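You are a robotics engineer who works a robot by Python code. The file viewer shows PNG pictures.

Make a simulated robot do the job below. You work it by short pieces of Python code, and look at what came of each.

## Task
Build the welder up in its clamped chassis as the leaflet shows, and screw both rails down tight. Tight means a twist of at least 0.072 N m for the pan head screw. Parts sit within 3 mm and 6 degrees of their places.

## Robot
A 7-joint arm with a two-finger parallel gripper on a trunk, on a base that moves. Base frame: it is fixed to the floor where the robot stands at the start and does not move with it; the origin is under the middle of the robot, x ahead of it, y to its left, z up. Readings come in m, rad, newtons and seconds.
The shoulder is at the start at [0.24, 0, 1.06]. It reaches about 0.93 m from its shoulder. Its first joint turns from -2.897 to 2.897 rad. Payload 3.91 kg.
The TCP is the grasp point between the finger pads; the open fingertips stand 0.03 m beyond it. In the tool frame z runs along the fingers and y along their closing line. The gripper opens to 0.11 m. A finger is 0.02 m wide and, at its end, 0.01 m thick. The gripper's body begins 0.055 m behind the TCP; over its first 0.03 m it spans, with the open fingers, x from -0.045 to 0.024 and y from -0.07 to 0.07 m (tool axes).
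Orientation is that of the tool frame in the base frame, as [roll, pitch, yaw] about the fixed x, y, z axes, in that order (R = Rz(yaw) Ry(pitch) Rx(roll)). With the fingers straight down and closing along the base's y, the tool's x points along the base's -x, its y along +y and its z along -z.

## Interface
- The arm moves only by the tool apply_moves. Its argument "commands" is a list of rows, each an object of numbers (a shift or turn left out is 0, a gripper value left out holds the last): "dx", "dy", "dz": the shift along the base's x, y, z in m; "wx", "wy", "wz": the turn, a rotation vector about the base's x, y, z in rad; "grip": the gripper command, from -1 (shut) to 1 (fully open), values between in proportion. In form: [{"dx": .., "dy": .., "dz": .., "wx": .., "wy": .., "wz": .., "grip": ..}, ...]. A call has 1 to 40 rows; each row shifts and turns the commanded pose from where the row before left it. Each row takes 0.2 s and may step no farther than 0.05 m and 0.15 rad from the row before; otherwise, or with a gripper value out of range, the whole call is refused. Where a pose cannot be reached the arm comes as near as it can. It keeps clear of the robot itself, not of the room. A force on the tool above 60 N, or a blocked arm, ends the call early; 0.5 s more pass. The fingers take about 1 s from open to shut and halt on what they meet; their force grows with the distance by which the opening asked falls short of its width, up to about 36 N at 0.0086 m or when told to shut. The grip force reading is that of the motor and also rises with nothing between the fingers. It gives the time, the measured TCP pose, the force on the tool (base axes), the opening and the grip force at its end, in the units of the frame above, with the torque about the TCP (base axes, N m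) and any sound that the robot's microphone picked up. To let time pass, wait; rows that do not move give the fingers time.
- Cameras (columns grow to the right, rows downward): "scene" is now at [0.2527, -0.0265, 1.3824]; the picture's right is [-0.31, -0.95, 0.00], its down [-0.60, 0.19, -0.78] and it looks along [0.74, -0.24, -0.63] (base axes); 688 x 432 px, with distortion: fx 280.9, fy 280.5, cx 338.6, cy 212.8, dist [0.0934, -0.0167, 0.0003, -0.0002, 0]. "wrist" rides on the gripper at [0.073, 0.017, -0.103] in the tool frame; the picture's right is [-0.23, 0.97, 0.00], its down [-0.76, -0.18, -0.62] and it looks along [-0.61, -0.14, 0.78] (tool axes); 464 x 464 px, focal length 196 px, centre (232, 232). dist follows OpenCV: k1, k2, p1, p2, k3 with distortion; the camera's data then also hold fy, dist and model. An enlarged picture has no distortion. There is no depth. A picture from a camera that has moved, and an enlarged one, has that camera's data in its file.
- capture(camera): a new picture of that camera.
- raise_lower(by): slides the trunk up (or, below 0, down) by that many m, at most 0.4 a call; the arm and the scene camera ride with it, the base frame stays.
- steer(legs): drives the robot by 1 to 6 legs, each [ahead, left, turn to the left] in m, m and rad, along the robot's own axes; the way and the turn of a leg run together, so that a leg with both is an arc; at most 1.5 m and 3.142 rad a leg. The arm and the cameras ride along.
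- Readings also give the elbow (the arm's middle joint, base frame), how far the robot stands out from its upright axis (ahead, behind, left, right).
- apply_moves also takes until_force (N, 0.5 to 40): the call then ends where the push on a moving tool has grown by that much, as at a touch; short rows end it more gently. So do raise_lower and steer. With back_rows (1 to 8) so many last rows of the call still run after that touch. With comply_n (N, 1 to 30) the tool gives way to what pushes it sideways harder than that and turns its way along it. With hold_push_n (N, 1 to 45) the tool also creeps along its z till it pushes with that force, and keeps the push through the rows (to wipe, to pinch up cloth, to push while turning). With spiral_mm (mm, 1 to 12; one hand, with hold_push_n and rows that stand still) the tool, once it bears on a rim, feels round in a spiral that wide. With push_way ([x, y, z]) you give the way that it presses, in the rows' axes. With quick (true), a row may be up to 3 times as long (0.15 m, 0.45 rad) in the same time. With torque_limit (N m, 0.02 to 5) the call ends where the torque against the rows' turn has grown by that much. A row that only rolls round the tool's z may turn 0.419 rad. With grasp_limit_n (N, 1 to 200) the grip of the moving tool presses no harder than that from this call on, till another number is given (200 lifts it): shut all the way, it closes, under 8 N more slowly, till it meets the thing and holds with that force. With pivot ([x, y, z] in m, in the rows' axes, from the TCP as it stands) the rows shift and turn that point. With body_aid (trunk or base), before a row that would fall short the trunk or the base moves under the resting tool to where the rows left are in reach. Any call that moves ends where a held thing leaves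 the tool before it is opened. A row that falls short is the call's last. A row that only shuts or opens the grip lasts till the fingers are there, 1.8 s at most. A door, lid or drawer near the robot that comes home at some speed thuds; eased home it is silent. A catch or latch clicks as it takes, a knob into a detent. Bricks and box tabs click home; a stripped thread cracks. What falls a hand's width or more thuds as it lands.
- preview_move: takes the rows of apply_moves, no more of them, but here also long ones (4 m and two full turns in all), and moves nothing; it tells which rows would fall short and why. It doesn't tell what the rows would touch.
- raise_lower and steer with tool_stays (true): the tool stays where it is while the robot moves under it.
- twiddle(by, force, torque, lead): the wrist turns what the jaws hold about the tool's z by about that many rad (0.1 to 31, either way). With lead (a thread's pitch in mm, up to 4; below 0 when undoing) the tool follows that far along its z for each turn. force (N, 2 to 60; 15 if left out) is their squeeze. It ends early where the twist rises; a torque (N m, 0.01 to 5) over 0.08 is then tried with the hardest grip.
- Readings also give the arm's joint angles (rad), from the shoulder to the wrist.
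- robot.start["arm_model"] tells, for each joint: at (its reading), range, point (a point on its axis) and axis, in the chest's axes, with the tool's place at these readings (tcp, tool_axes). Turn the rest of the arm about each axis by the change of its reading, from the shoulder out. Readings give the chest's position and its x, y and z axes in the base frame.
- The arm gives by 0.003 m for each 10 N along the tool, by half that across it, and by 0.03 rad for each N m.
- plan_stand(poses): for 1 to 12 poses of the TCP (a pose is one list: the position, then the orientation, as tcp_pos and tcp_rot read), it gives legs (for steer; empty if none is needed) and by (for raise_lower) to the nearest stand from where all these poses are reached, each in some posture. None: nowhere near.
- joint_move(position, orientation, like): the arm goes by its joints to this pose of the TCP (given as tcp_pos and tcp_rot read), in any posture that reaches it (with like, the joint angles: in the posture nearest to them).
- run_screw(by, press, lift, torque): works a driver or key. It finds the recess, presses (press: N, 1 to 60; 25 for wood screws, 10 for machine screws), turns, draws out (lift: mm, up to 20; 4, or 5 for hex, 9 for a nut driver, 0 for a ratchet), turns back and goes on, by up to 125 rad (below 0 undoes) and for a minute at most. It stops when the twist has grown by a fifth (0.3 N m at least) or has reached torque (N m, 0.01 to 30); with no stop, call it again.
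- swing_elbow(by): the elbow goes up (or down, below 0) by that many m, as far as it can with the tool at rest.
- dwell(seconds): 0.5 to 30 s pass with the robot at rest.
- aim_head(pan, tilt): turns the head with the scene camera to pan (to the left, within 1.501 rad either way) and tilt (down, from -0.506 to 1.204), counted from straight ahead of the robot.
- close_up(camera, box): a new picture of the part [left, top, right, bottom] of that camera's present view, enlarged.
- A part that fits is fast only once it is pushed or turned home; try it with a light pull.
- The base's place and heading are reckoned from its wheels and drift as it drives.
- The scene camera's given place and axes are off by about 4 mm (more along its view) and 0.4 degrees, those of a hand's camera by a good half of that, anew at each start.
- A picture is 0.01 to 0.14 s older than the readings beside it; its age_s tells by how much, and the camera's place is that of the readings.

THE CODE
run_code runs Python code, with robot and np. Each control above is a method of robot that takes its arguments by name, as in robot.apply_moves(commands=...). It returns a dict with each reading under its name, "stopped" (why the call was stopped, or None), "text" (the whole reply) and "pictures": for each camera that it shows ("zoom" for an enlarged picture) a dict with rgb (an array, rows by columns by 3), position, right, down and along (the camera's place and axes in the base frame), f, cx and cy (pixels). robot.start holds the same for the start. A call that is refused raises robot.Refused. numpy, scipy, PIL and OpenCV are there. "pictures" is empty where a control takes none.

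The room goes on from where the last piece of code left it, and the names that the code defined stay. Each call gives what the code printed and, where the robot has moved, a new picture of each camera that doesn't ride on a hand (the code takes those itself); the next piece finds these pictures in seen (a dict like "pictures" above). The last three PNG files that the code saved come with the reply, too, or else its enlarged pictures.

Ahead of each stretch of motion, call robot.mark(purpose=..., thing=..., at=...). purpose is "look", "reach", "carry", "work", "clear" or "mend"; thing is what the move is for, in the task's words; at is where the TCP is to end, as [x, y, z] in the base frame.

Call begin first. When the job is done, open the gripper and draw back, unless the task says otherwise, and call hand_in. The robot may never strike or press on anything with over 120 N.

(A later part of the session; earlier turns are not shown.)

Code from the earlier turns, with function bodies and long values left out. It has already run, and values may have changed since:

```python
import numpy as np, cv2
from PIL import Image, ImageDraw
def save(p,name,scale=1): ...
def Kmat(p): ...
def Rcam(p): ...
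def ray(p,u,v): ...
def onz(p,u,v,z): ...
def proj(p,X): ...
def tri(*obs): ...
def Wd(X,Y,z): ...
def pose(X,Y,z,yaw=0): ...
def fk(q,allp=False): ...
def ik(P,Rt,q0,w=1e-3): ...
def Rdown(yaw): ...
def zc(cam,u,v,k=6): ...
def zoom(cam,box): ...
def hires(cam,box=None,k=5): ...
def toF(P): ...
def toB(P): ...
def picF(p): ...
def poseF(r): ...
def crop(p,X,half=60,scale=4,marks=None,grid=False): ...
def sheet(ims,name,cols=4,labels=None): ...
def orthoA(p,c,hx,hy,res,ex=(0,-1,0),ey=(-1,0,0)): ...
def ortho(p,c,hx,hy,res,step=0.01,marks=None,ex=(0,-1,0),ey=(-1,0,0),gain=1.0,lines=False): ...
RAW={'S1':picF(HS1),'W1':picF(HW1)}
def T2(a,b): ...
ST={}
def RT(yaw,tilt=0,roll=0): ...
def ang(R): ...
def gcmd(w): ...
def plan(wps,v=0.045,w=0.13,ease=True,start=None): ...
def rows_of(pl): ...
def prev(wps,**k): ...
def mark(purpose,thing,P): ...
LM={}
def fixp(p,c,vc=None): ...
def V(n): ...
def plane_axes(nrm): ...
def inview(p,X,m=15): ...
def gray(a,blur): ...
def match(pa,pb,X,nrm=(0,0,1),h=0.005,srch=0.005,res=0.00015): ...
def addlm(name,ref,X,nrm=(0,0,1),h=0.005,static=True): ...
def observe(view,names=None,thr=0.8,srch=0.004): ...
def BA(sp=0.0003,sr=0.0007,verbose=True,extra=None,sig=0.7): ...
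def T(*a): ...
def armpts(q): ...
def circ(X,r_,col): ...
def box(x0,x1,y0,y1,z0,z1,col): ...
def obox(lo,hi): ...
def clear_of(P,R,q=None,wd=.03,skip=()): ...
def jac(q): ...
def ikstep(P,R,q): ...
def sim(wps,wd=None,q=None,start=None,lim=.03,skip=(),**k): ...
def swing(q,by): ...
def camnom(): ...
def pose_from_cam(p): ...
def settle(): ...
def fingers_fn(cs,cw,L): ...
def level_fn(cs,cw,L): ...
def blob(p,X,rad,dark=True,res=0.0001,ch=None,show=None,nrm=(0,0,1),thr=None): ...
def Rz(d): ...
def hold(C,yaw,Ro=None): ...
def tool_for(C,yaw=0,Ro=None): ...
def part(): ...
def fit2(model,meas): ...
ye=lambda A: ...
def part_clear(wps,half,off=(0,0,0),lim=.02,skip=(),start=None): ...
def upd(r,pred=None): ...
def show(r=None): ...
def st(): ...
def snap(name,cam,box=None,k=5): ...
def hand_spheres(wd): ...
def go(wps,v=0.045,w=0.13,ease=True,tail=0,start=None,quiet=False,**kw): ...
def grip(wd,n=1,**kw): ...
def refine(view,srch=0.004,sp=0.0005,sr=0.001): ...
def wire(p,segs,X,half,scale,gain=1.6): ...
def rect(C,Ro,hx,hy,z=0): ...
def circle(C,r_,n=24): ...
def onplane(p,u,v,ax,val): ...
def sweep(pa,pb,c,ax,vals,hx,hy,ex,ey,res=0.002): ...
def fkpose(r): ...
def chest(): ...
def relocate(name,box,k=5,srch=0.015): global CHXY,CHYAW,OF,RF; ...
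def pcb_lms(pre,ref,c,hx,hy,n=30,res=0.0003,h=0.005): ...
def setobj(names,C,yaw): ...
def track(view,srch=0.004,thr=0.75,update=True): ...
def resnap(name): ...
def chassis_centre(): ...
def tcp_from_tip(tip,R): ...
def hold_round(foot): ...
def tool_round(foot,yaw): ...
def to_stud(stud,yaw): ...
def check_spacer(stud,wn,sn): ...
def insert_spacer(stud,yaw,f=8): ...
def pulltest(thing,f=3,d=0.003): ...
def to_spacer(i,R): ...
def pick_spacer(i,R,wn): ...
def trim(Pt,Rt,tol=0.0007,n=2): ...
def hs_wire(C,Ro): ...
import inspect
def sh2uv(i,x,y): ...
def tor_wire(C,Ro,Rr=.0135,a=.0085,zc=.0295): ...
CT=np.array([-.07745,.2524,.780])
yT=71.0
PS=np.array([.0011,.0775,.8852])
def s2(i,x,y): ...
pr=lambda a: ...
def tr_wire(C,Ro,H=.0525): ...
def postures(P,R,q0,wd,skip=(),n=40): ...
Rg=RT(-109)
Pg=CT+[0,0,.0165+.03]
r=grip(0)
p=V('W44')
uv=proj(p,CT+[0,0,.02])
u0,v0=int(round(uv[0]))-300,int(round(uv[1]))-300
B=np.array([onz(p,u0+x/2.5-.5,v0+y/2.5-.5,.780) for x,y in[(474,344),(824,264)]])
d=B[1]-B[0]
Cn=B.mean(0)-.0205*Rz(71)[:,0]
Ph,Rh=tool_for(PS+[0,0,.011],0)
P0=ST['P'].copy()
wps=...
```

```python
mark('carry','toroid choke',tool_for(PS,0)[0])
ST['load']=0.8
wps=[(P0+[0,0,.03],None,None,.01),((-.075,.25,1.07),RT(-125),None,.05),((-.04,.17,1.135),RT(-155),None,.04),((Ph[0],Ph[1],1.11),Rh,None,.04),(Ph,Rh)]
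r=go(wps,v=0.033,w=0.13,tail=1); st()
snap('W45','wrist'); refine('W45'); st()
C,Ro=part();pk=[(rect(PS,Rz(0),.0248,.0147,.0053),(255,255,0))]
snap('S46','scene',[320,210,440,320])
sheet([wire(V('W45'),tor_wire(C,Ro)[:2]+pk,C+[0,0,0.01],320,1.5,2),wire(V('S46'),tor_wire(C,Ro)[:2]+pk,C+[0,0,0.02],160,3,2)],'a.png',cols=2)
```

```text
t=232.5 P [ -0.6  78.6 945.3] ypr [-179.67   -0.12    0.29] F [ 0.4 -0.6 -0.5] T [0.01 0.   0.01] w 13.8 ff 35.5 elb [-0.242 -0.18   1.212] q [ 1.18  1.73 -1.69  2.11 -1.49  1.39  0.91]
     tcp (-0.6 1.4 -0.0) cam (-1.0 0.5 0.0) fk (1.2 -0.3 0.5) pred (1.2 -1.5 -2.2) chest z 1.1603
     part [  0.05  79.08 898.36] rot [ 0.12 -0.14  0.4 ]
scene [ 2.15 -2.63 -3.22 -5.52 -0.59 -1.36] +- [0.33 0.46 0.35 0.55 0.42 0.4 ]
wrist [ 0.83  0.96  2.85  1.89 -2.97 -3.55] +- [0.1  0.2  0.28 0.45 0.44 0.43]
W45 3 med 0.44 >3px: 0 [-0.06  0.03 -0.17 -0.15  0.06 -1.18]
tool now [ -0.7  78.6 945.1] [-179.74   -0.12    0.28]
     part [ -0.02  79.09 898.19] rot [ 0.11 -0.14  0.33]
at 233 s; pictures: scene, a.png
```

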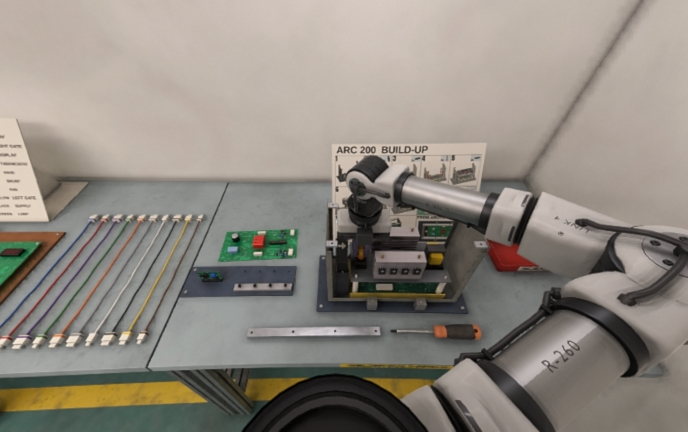

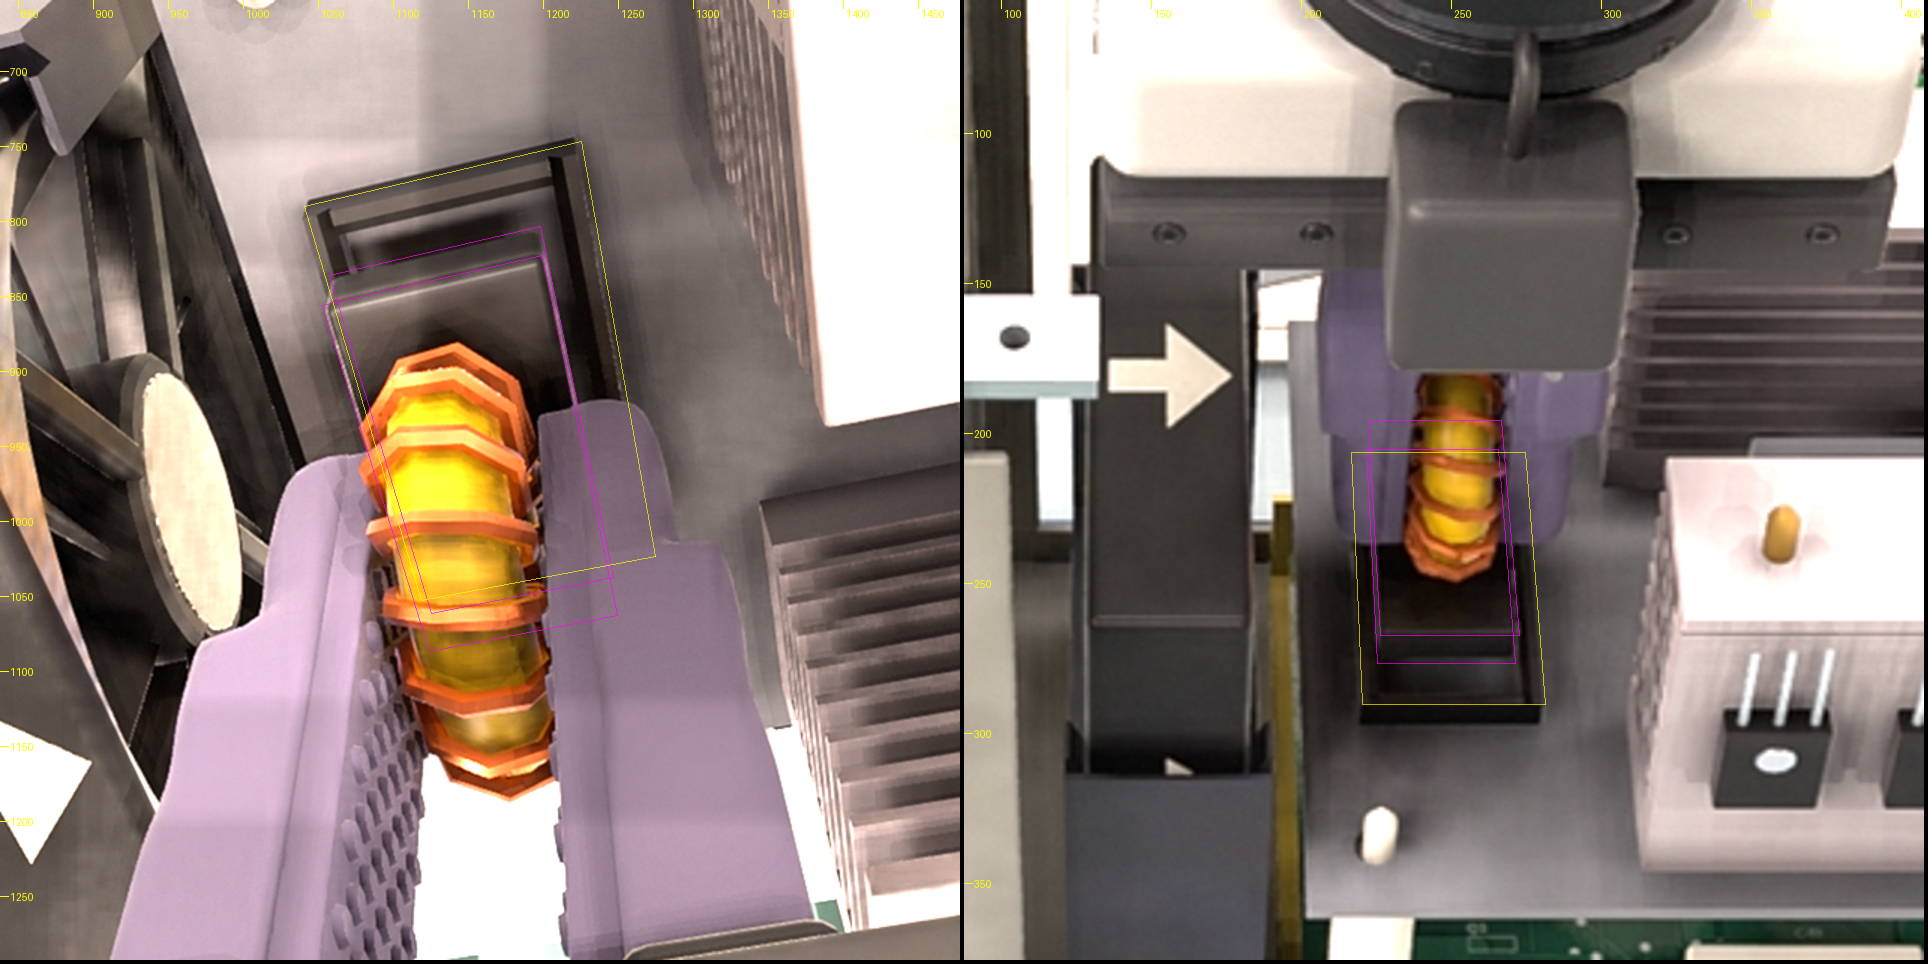

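```python
P1,R1=tool_for(PS+[0,0,.008],0);Pe,Re=tool_for(PS+[0,0,-.004],0)
r=go([(P1,R1,None,.001),(Pe,Re)],v=0.0025,ease=False,until_force=8); st()
snap('W46','wrist',[150,120,320,280]); C,Ro=part()
snap('S47','scene',[320,210,440,320])
sheet([wire(V('W46'),tor_wire(C,Ro)[:1]+pk,C+[0,0,0.0],240,2,2),wire(V('S47'),tor_wire(C,Ro)[:1]+pk,C+[0,0,0.01],120,4,2)],'a.png',cols=2)
```

```text
t=234.6 P [  0.9  77.2 931.6] ypr [179.87  -0.18   0.17] F [-2.6  0.2  1.6] T [0.02 0.06 0.  ] w 13.8 ff 35.9 elb [-0.242 -0.184  1.207] q [ 1.17  1.71 -1.72  2.1  -1.52  1.37  0.92]
     tcp (0.5 -1.3 1.8) cam (-0.4 0.1 -0.2) fk (0.8 -0.0 0.5) pred - chest z 1.1603
   > stopped in row 7: the force on the tool changed by as much as was asked; the commanded pose now lies on the row's line, as far along as the tool got
     part [  1.52  77.59 884.66] rot [ 0.   -0.08 -0.06]
at 235 s; pictures: scene, a.png
```

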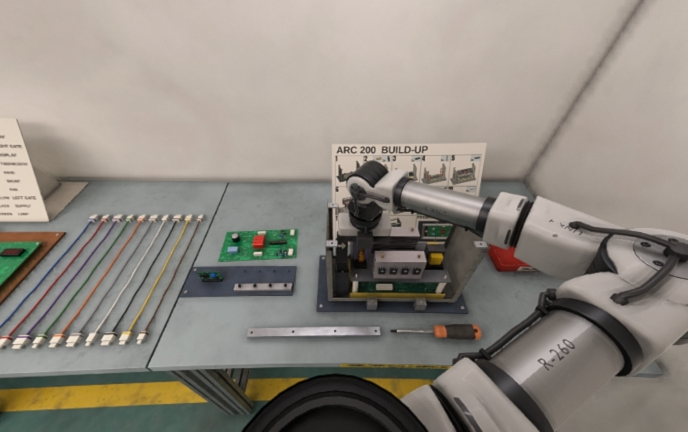

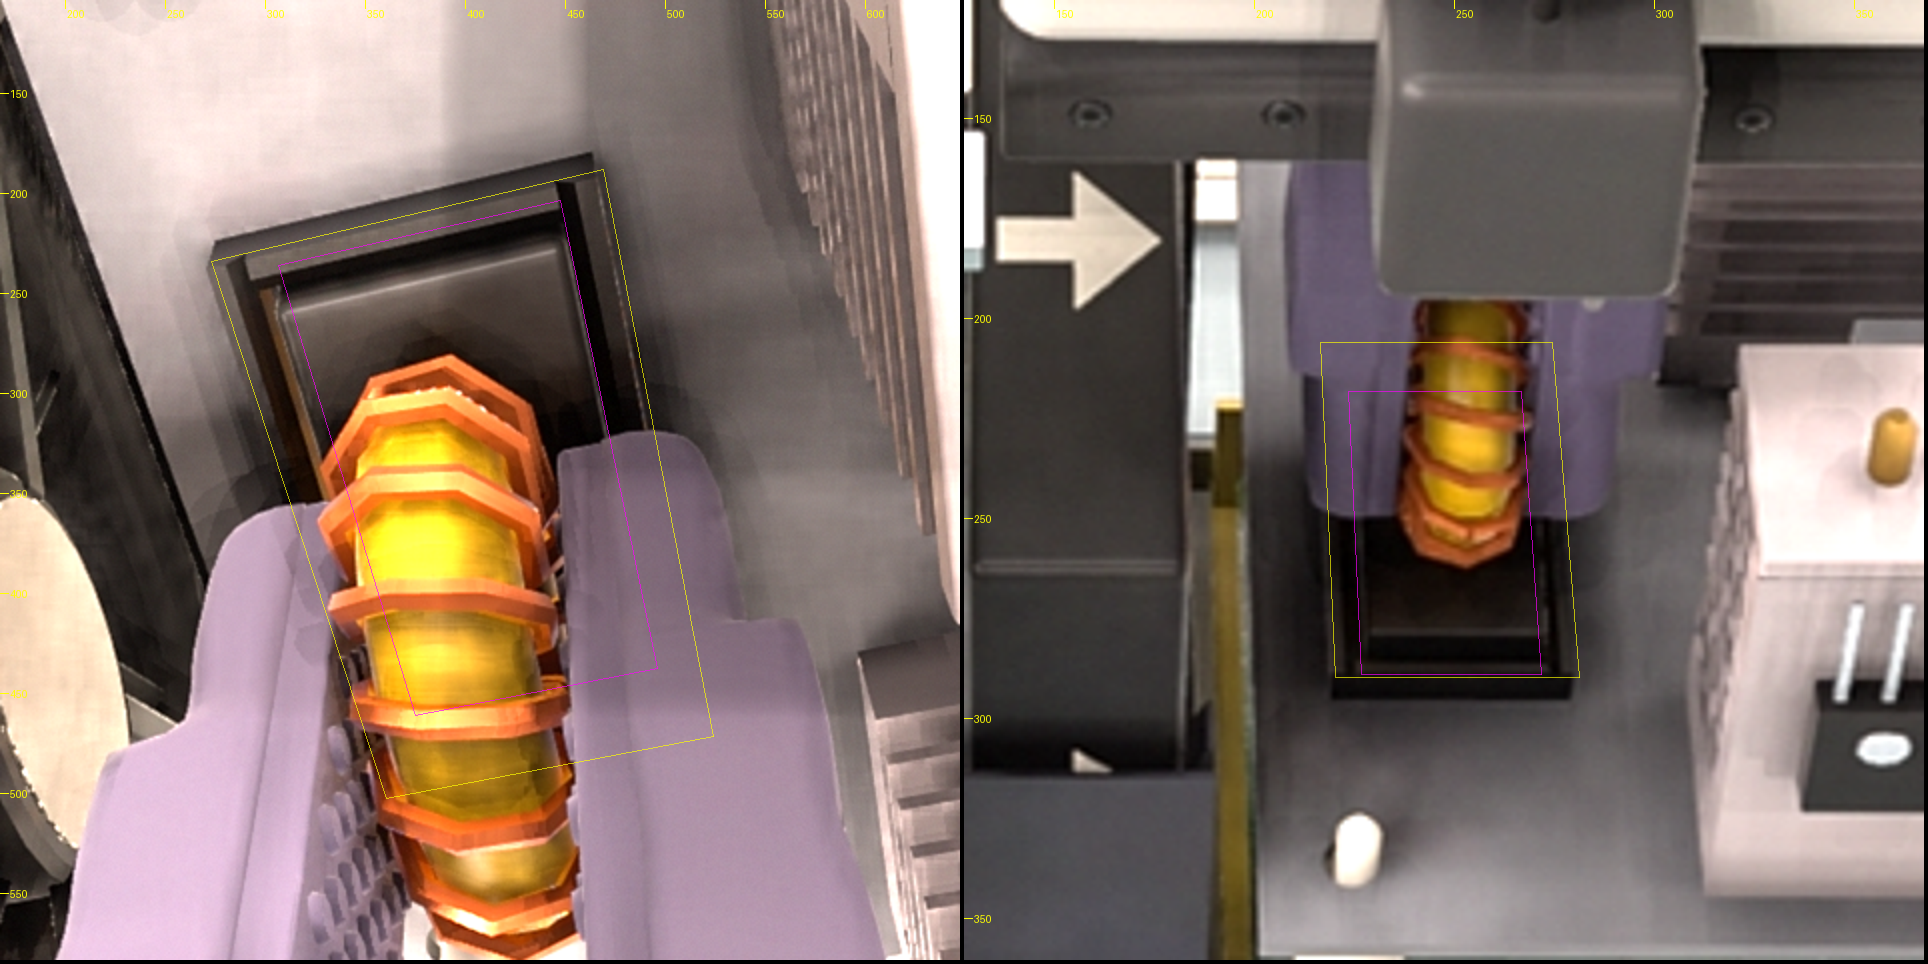

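```python
refine('W42'); refine('W36')
cb=[n for n in LM if n.startswith('cb')];Z=np.array([LM[n]['X'] for n in cb]);print(len(cb),np.median(Z[:,2]),Z[:,2].std())
Xb=np.array([.13,.38,.7814])
print([(n,round(np.linalg.norm(Xb-V(n)['position'])/V(n)['f']*1e3,2),np.round(V(n)['position'],2)) for n in RAW if n[0]=='W' and inview(V(n),Xb,30)])
ims=[ortho(V(n),Xb,.125,.06,.00025,gain=1.3) for n in('W2','W36','W42','W7','S42','W3')]
sheet(ims,'a.png',2,('W2','W36','W42','W7','S42','W3'))
```

```text
scene [ 2.1  -2.71 -3.26 -5.6  -0.54 -1.33] +- [0.32 0.45 0.35 0.54 0.41 0.39]
wrist [ 0.84  0.95  2.86  1.87 -3.03 -3.45] +- [0.1  0.19 0.28 0.44 0.43 0.42]
W42 47 med 0.46 >3px: 0 [-0.18 -0.13 -0.34 -0.32  0.25 -0.79]
tool now [  56.4  252.2 1099. ] [-108.99   -0.12   -0.17]
scene [ 2.1  -2.66 -3.2  -5.56 -0.47 -1.32] +- [0.32 0.45 0.35 0.53 0.41 0.39]
wrist [ 0.84  0.95  2.91  1.84 -3.   -3.31] +- [0.1  0.19 0.28 0.42 0.42 0.41]
W36 32 med 0.07 >3px: 0 [-0.07  0.47  0.22  0.66  0.24 -0.94]
tool now [ 299.2  330.4 1130.2] [44.89  0.28 -0.15]
40 0.7818533867120971 0.002442486285744567
[('W1', np.float64(0.73), array([-0.11,  0.02,  1.35])), ('W2', np.float64(0.34), array([0.24, 0.46, 1.09])), ('W3', np.float64(0.21), array([0.26, 0.45, 0.93])), ('W15', np.float64(0.26), array([0.05, 0.39, 1.02])), ('W16', np.float64(0.22), array([0.05, 0.39, 0.98])), ('W18', np.float64(0.26), array([0.05, 0.35, 1.02])), ('W19', np.float64(0.22), array([0.05, 0.35, 0.98])), ('W22', np.float64(0.18), array([0.05, 0.42, 0.94])), ('W33', np.float64(0.39), array([0.39, 0.21, 1.01])), ('W35', np.float64(0.57), array([ 0.02, -0.08,  1.08])), ('W36', np.float64(0.48), array([0.24, 0.29, 1.23])), ('W42', np.float64(0.43), array([0.1 , 0.31, 1.2 ]))]
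at 235 s; pictures: none, as the robot has not moved
```

```python
upd(ST['r']);show()
sheet(ims,'a.png',2,('W2','W36','W42','W7','S42','W3'))
Image.open('a.png').resize((1900,int(1900*Image.open('a.png').height/Image.open('a.png').width))).save('a.png')
```

```text
t=234.6 P [  0.9  77.2 931.6] ypr [179.87  -0.18   0.17] F [-2.6  0.2  1.6] T [0.02 0.06 0.  ] w 13.8 ff 35.9 elb [-0.242 -0.184  1.207] q [ 1.17  1.71 -1.72  2.1  -1.52  1.37  0.92]
     tcp (0.5 -1.3 1.8) cam (-0.4 0.1 -0.2) fk (0.8 -0.0 0.5) pred - chest z 1.1603
   > stopped in row 7: the force on the tool changed by as much as was asked; the commanded pose now lies on the row's line, as far along as the tool got
at 235 s; pictures: a.png
```

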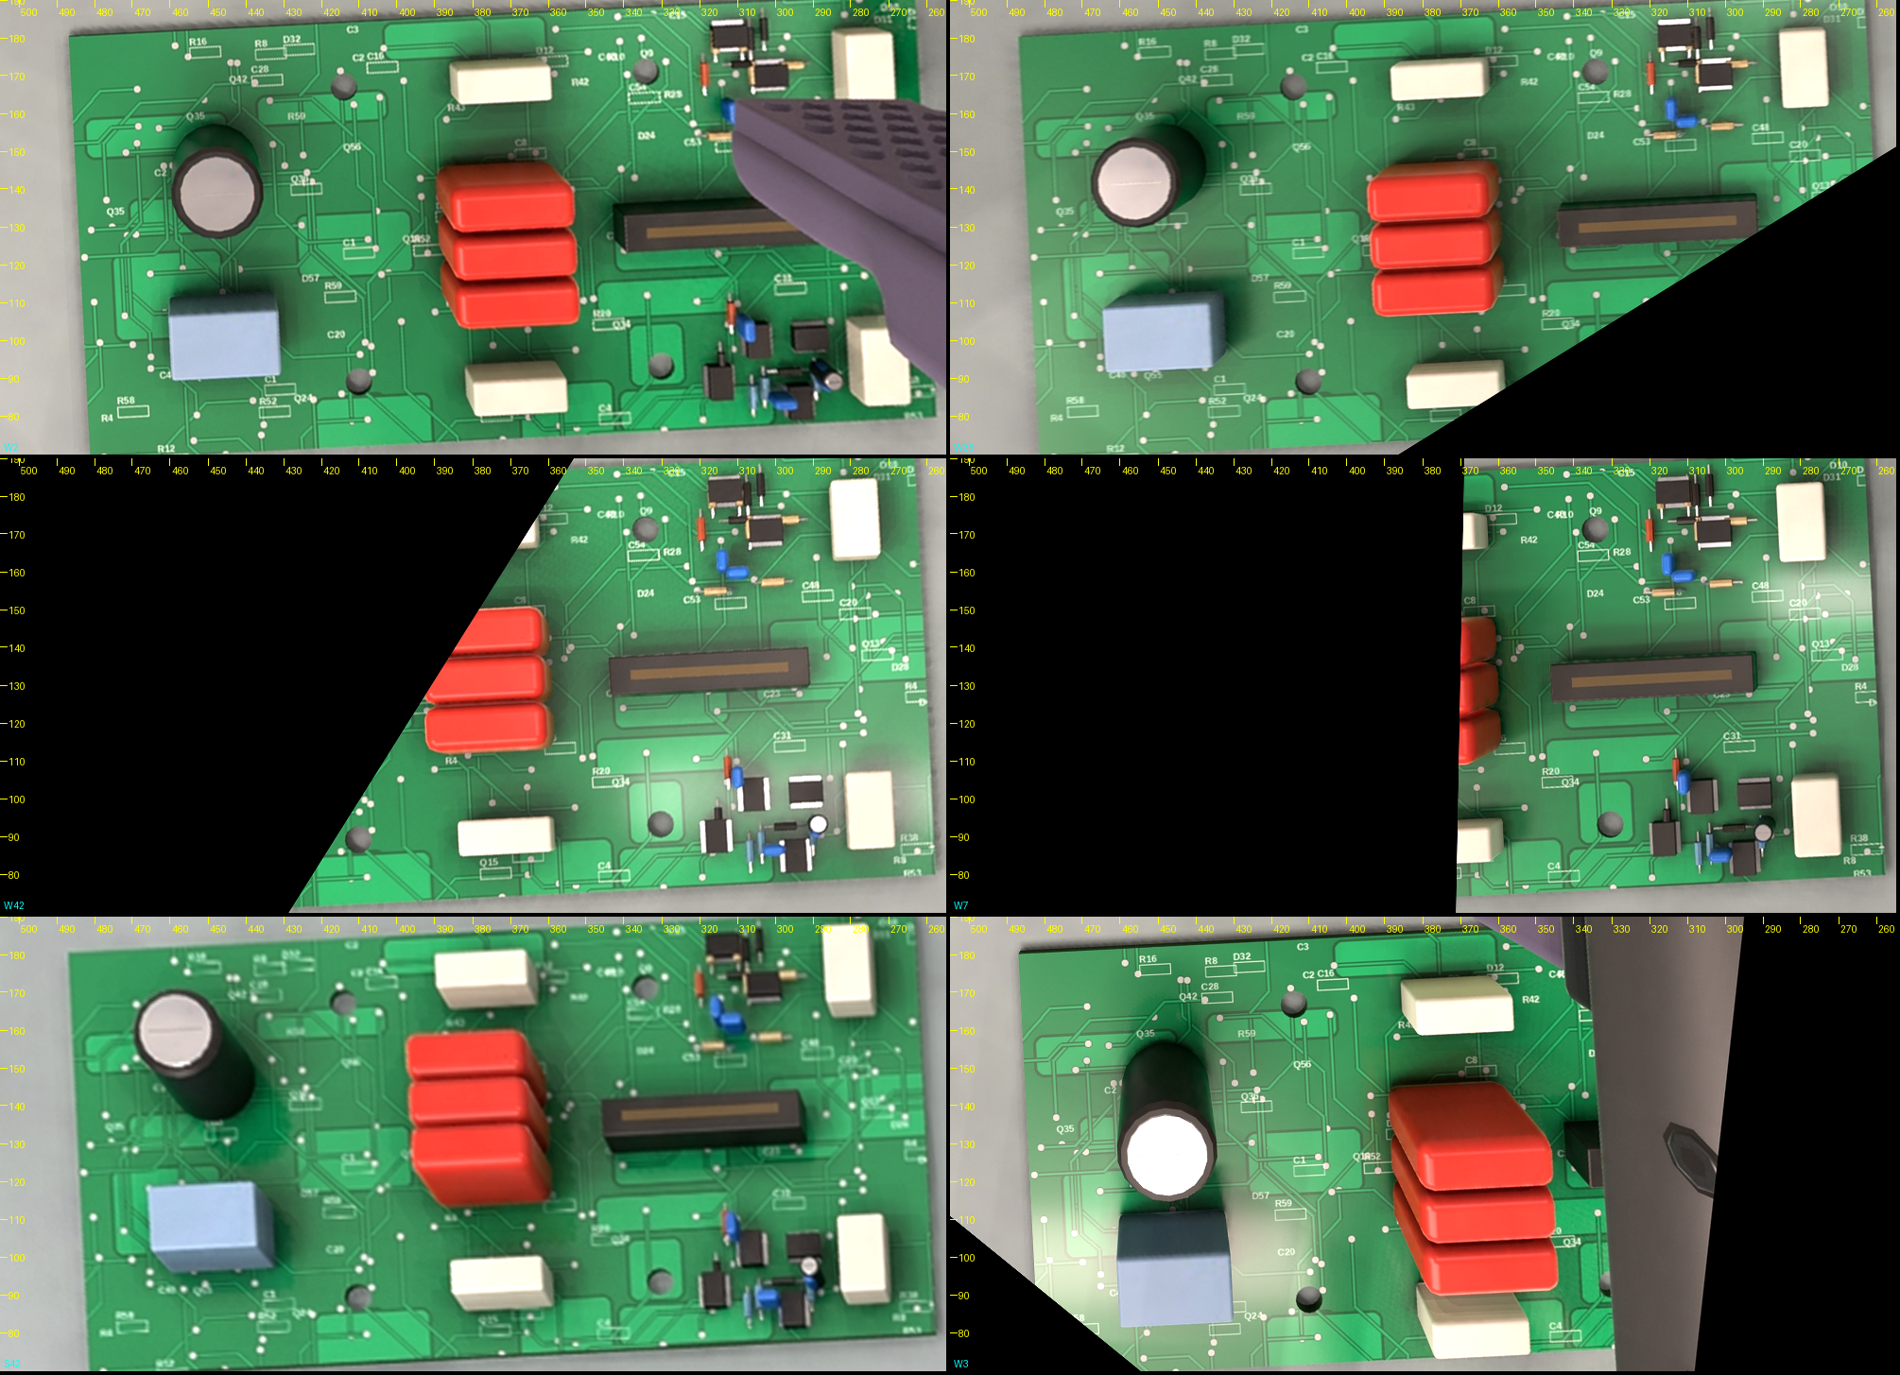

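```python
H0=[(.1672,.4141),(.1713,.3343),(.0892,.4101),(.0933,.3304)];sh=[];HB=[]
for h in H0:
    a=[]
    for n in('W2','W36','W42','W7'):
        X=np.array([*h,.7816])
        if inview(V(n),X,25):
            c_,d_=blob(V(n),X,.0034,ch=lambda A:(A[...,1]-A[...,2])/(A.mean(2)+10)*100,show=sh);a.append(c_);print(n,np.round(c_*1e3,2),round(d_*1e3,2))
    HB.append(np.median(a,0))
cB,yB,res=fit2([(.039,.04),(.039,-.04),(-.039,.04),(-.039,-.04)],HB);print(cB,yB,res)
ims=[ortho(V(n),(.130,.374,z),.025,.025,.000125,gain=1.3) for z in(.802,) for n in('W2','W3','W36','S42')]
for X in[(.0396,.0341),(.0396,-.0459),(-.0382,.034),(-.0382,-.046)]:
    ims.append(ortho(V('S45'),(*X,.9555),.012,.012,.00006,gain=1.3,step=.005,marks=[(*X,.9555)]))
for X,n in[((.0396,-.0459),'W40'),((-.0382,-.046),'W40'),((-.0382,-.046),'W35'),((.0396,.0341),'W45')]:
    ims.append(ortho(V(n),(*X,.9555),.012,.012,.00006,gain=1.0,step=.005,marks=[(*X,.9555)]))
sheet(ims,'a.png',4)
```

```text
W2 [167.86 414.37 781.6 ] 7.12
W36 [167.83 414.17 781.6 ] 7.13
W2 [170.93 335.13 781.6 ] 8.71
W36 [171.68 334.42 781.6 ] 8.01
W42 [171.31 334.77 781.6 ] 8.61
W7 [171.35 334.76 781.6 ] 8.61
W2 [ 89.84 409.81 781.6 ] 6.96
W36 [ 89.7  409.65 781.6 ] 6.98
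W42 [ 89.55 409.7  781.6 ] 7.24
W2 [ 93.66 330.57 781.6 ] 6.36
W42 [ 93.46 330.33 781.6 ] 6.37
W7 [ 93.52 330.28 781.6 ] 6.58
[0.1306 0.3723] 2.960711736929088 [[ 0.0004  0.    ]
 [-0.0003  0.0004]
 [ 0.0001 -0.0005]
 [-0.0002  0.    ]]
at 235 s; pictures: a.png
```

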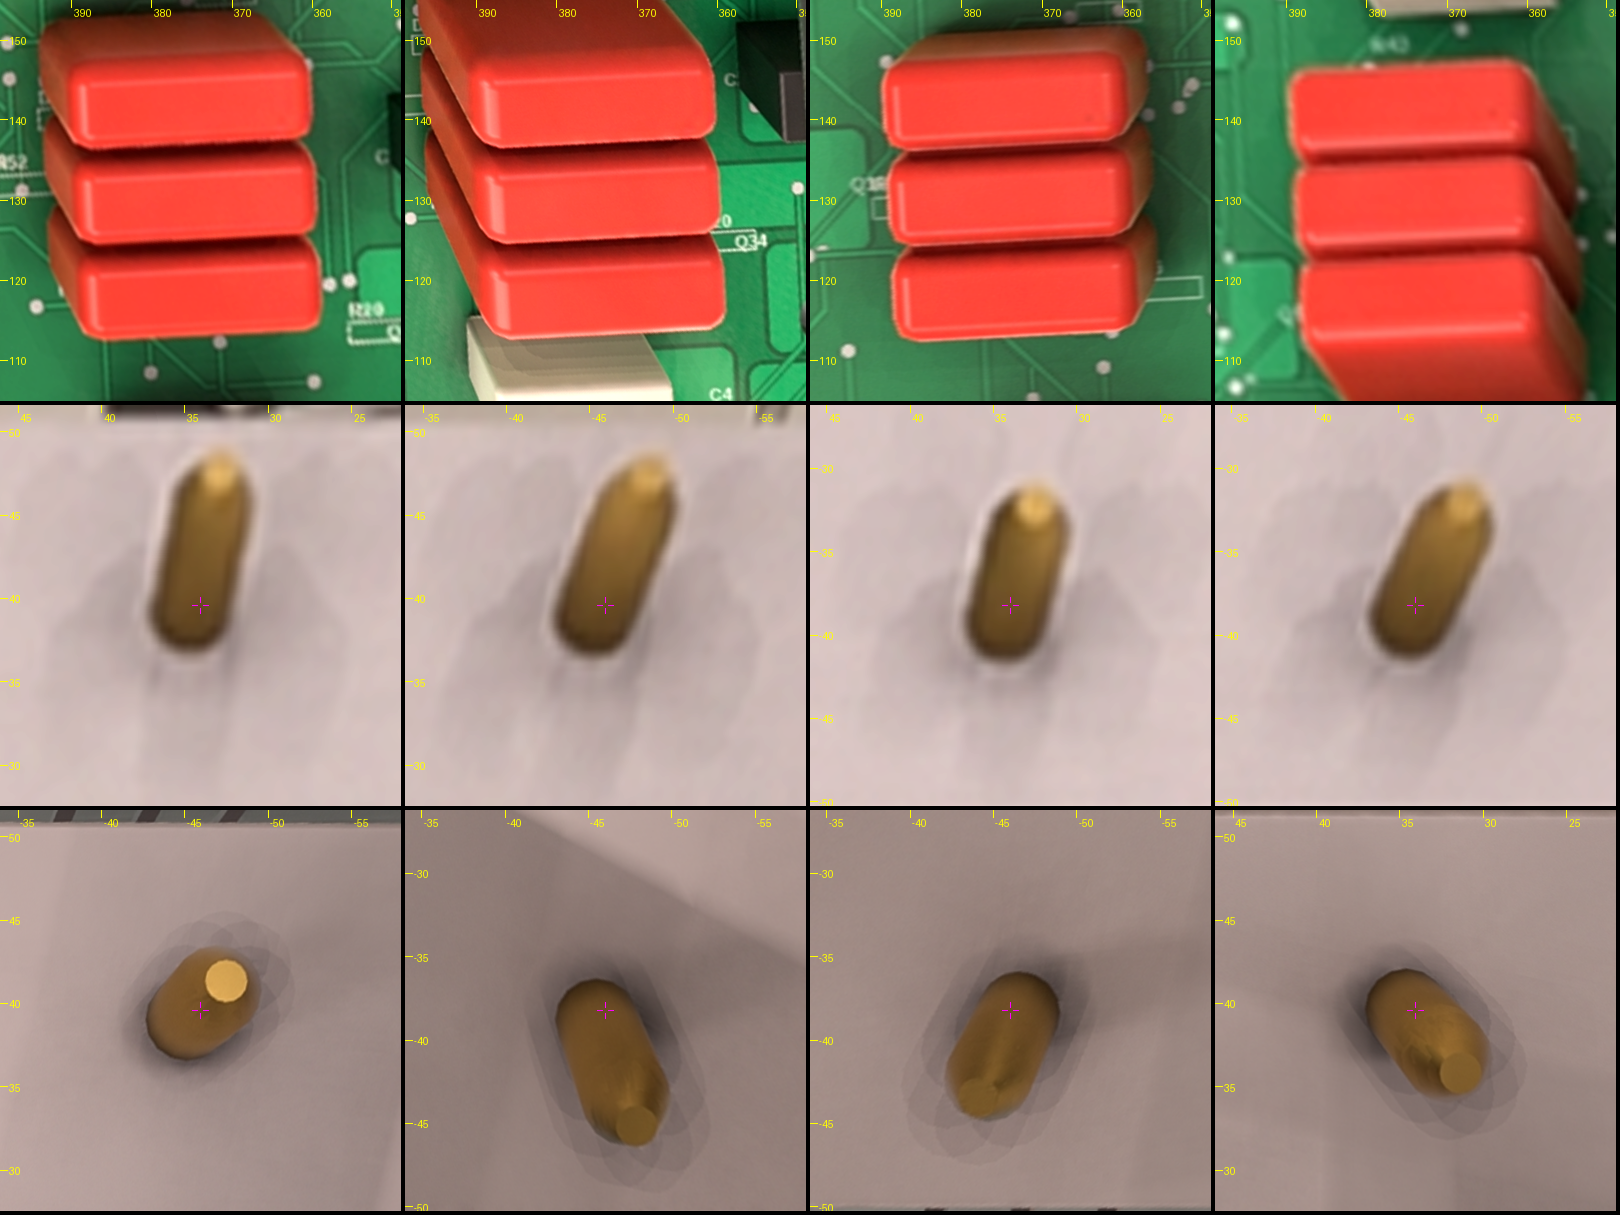

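```python
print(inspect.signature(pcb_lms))
PC=np.array([.0002,-.0054,.9555]);CBc=np.array([*cB,.780]);RC=np.array([.1302,.3747,.792])
P0=ST['P'].copy()
Rg=RT(-180+yB);Pg=RC+[0,0,.03]
wps=[(P0+[0,0,.10],None,.022,.02),((.01,.10,1.11),RT(-180),.022,.04),((.10,.30,1.09),Rg,.04,.06),((Pg[0],Pg[1],.95),Rg,.04,.04),(Pg+[0,0,.035],Rg)]
q=sim(wps+[(Pg,Rg)],wd=.022);prev(wps)
mark('clear','toroid choke',P0+[0,0,.12])
ST['load']=0
grip(.022); ST['cmd']=None
mark('reach','control board',Pg)
r=go(wps,v=.042)
snap('W47','wrist'); refine('W47'); p=V('W47')
def cb_wire(C,Ro): return [(circle(C+Ro@np.array([sx*.039,sy*.04,.0016]),.0033),(255,0,255)) for sx in(-1,1) for sy in(-1,1)]+[(rect(C+Ro@np.array([0,.0024,0]),Ro,.018,.015,.0235),(0,255,255))]
wire(p,cb_wire(CBc,Rz(yB)),CBc+[0.02,0,0],600,1.3,1.3).save('a.png')
```

```text
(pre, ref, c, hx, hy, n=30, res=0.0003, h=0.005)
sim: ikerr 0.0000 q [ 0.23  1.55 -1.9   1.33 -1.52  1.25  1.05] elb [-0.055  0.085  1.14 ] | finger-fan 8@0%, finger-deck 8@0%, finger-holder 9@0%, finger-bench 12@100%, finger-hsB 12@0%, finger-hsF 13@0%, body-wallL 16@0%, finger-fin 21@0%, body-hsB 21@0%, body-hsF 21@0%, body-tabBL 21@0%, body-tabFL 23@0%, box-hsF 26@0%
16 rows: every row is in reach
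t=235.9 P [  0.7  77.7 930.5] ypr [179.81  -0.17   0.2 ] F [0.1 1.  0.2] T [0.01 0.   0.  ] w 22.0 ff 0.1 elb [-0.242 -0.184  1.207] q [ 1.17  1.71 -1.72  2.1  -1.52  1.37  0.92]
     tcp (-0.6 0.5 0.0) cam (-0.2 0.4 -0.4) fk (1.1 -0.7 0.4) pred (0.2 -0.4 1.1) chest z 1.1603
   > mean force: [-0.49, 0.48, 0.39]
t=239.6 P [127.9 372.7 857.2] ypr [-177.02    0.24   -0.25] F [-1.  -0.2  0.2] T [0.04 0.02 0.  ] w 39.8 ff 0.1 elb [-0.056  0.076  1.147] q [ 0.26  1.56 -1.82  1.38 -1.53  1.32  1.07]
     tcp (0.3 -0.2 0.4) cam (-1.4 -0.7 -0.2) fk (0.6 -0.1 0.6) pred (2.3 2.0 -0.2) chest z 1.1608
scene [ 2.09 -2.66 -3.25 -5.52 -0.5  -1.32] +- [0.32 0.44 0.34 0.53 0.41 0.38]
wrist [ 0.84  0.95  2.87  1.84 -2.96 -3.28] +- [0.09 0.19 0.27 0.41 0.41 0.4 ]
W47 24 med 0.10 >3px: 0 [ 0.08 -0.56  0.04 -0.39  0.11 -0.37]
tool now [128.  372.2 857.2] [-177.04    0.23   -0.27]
at 240 s; pictures: scene, a.png
```

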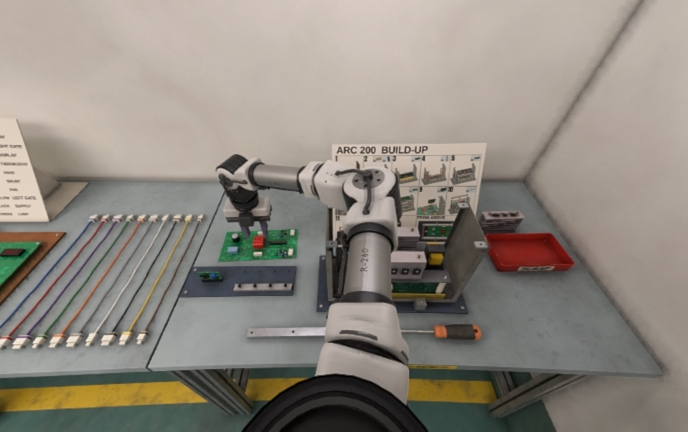

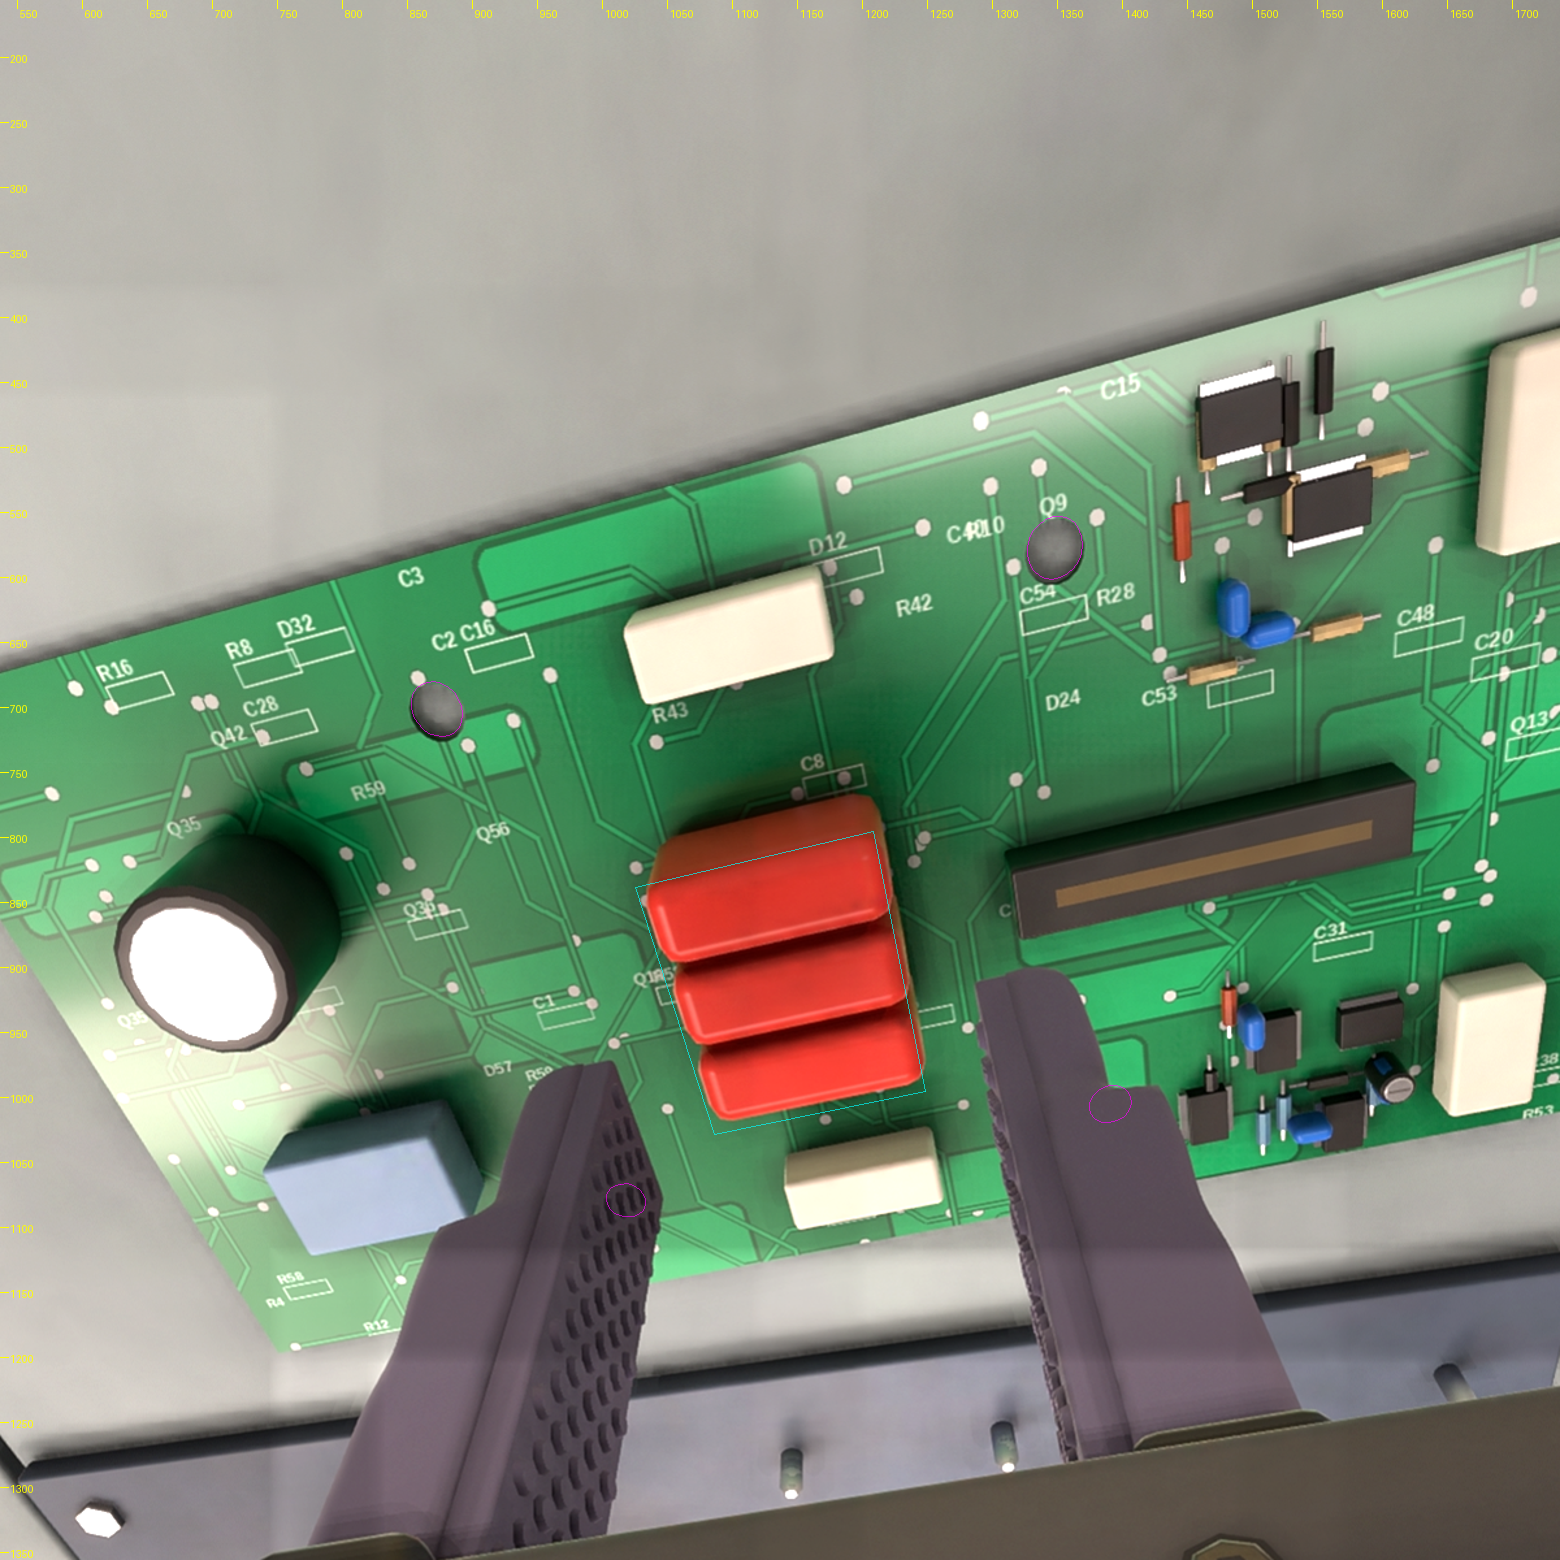

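```python
Pg=RC+[0,0,.031]
r=go([(Pg+[0,0,.018],Rg,None,.008),(Pg,Rg)],v=0.012)
r=grip(0)
for n in cb: LM[n]['static']=False
setobj(cb,CBc,yB); ST['obj']['z']=0.7816; hold(CBc,yB)
snap('W48','wrist'); track('W48'); st()
C,Ro=part(); wire(V('W48'),cb_wire(C,Ro),C+[0.02,0,0],600,1.3,1.3).save('a.png')
Ph,Rh=tool_for(PC+[0,0,.015],0);print(Ph,ang(Rh))
P0=ST['P'].copy()
wps=[(P0+[0,0,.04],None,None,.015),((.11,.36,1.07),None,None,.05),((.05,.22,1.125),RT(-179),None,.05),((Ph[0],Ph[1]+.004,1.115),Rh,None,.03),(Ph,Rh)]
q=sim(wps,lim=.035);part_clear(wps,np.array([.056,.113,.002]),(0,0,.002),lim=.04);prev(wps)
```

```text
t=240.9 P [131.5 375.5 822.1] ypr [-176.93   -0.09    0.06] F [-0.6 -0.8 -0.7] T [ 0.03 -0.02  0.  ] w 39.8 ff 0.1 elb [-0.056  0.087  1.127] q [ 0.23  1.51 -1.85  1.32 -1.56  1.28  1.04]
     tcp (0.6 -0.5 -0.7) cam (-0.6 0.5 -0.0) fk (1.5 0.2 0.6) pred (-1.3 -0.8 0.9) chest z 1.1608
t=241.9 P [131.6 375.7 822.1] ypr [-176.93   -0.07    0.02] F [ 1.  -0.1 -0.5] T [-0.05  0.11  0.  ] w 30.7 ff 36.2 elb [-0.056  0.087  1.127] q [ 0.23  1.51 -1.85  1.32 -1.56  1.28  1.04]
     tcp (0.5 -0.5 -0.6) cam (-0.8 0.3 0.1) fk (1.2 0.1 0.6) pred (-0.1 -0.2 -0.0) chest z 1.1608
   > mean force: [0.0, -0.12, 0.06]
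track W48 19 res 0.06 moved in hand [-0.45  1.32  0.06] [ 0.04 -0.01  0.09]
     part [130.14 373.59 780.06] rot [ 0.04 -0.01  3.05]
[ 0.0018 -0.0034  1.0125] [-179.9789   -0.077    -0.0209]
sim: ikerr 0.0000 q [ 1.34  1.7  -1.5   2.03 -1.42  1.58  0.69] elb [-0.297 -0.207  1.209] | finger-bench 12@0%, finger-hsB 22@100%, elbow-wallL 23@0%, finger-hsF 23@100%, forearm-wallL 26@0%, elbow-tabBL 30@0%, forearm-tabBL 30@0%
part: bench -0.0@0%, hsF 5.5@100%, hsB 5.5@100%, tabFR 20.4@93%, tabBR 20.4@93%, fan 23.7@100%, tabFL 24.7@92%, tabBL 24.7@92%, wallL 29.5@45%, flFR 32.4@100%, xfmr 32.5@100%, flBR 32.5@100%, flFL 39.4@93%, flBL 39.5@93%
18 rows: every row is in reach
at 242 s; pictures: scene, a.png
```

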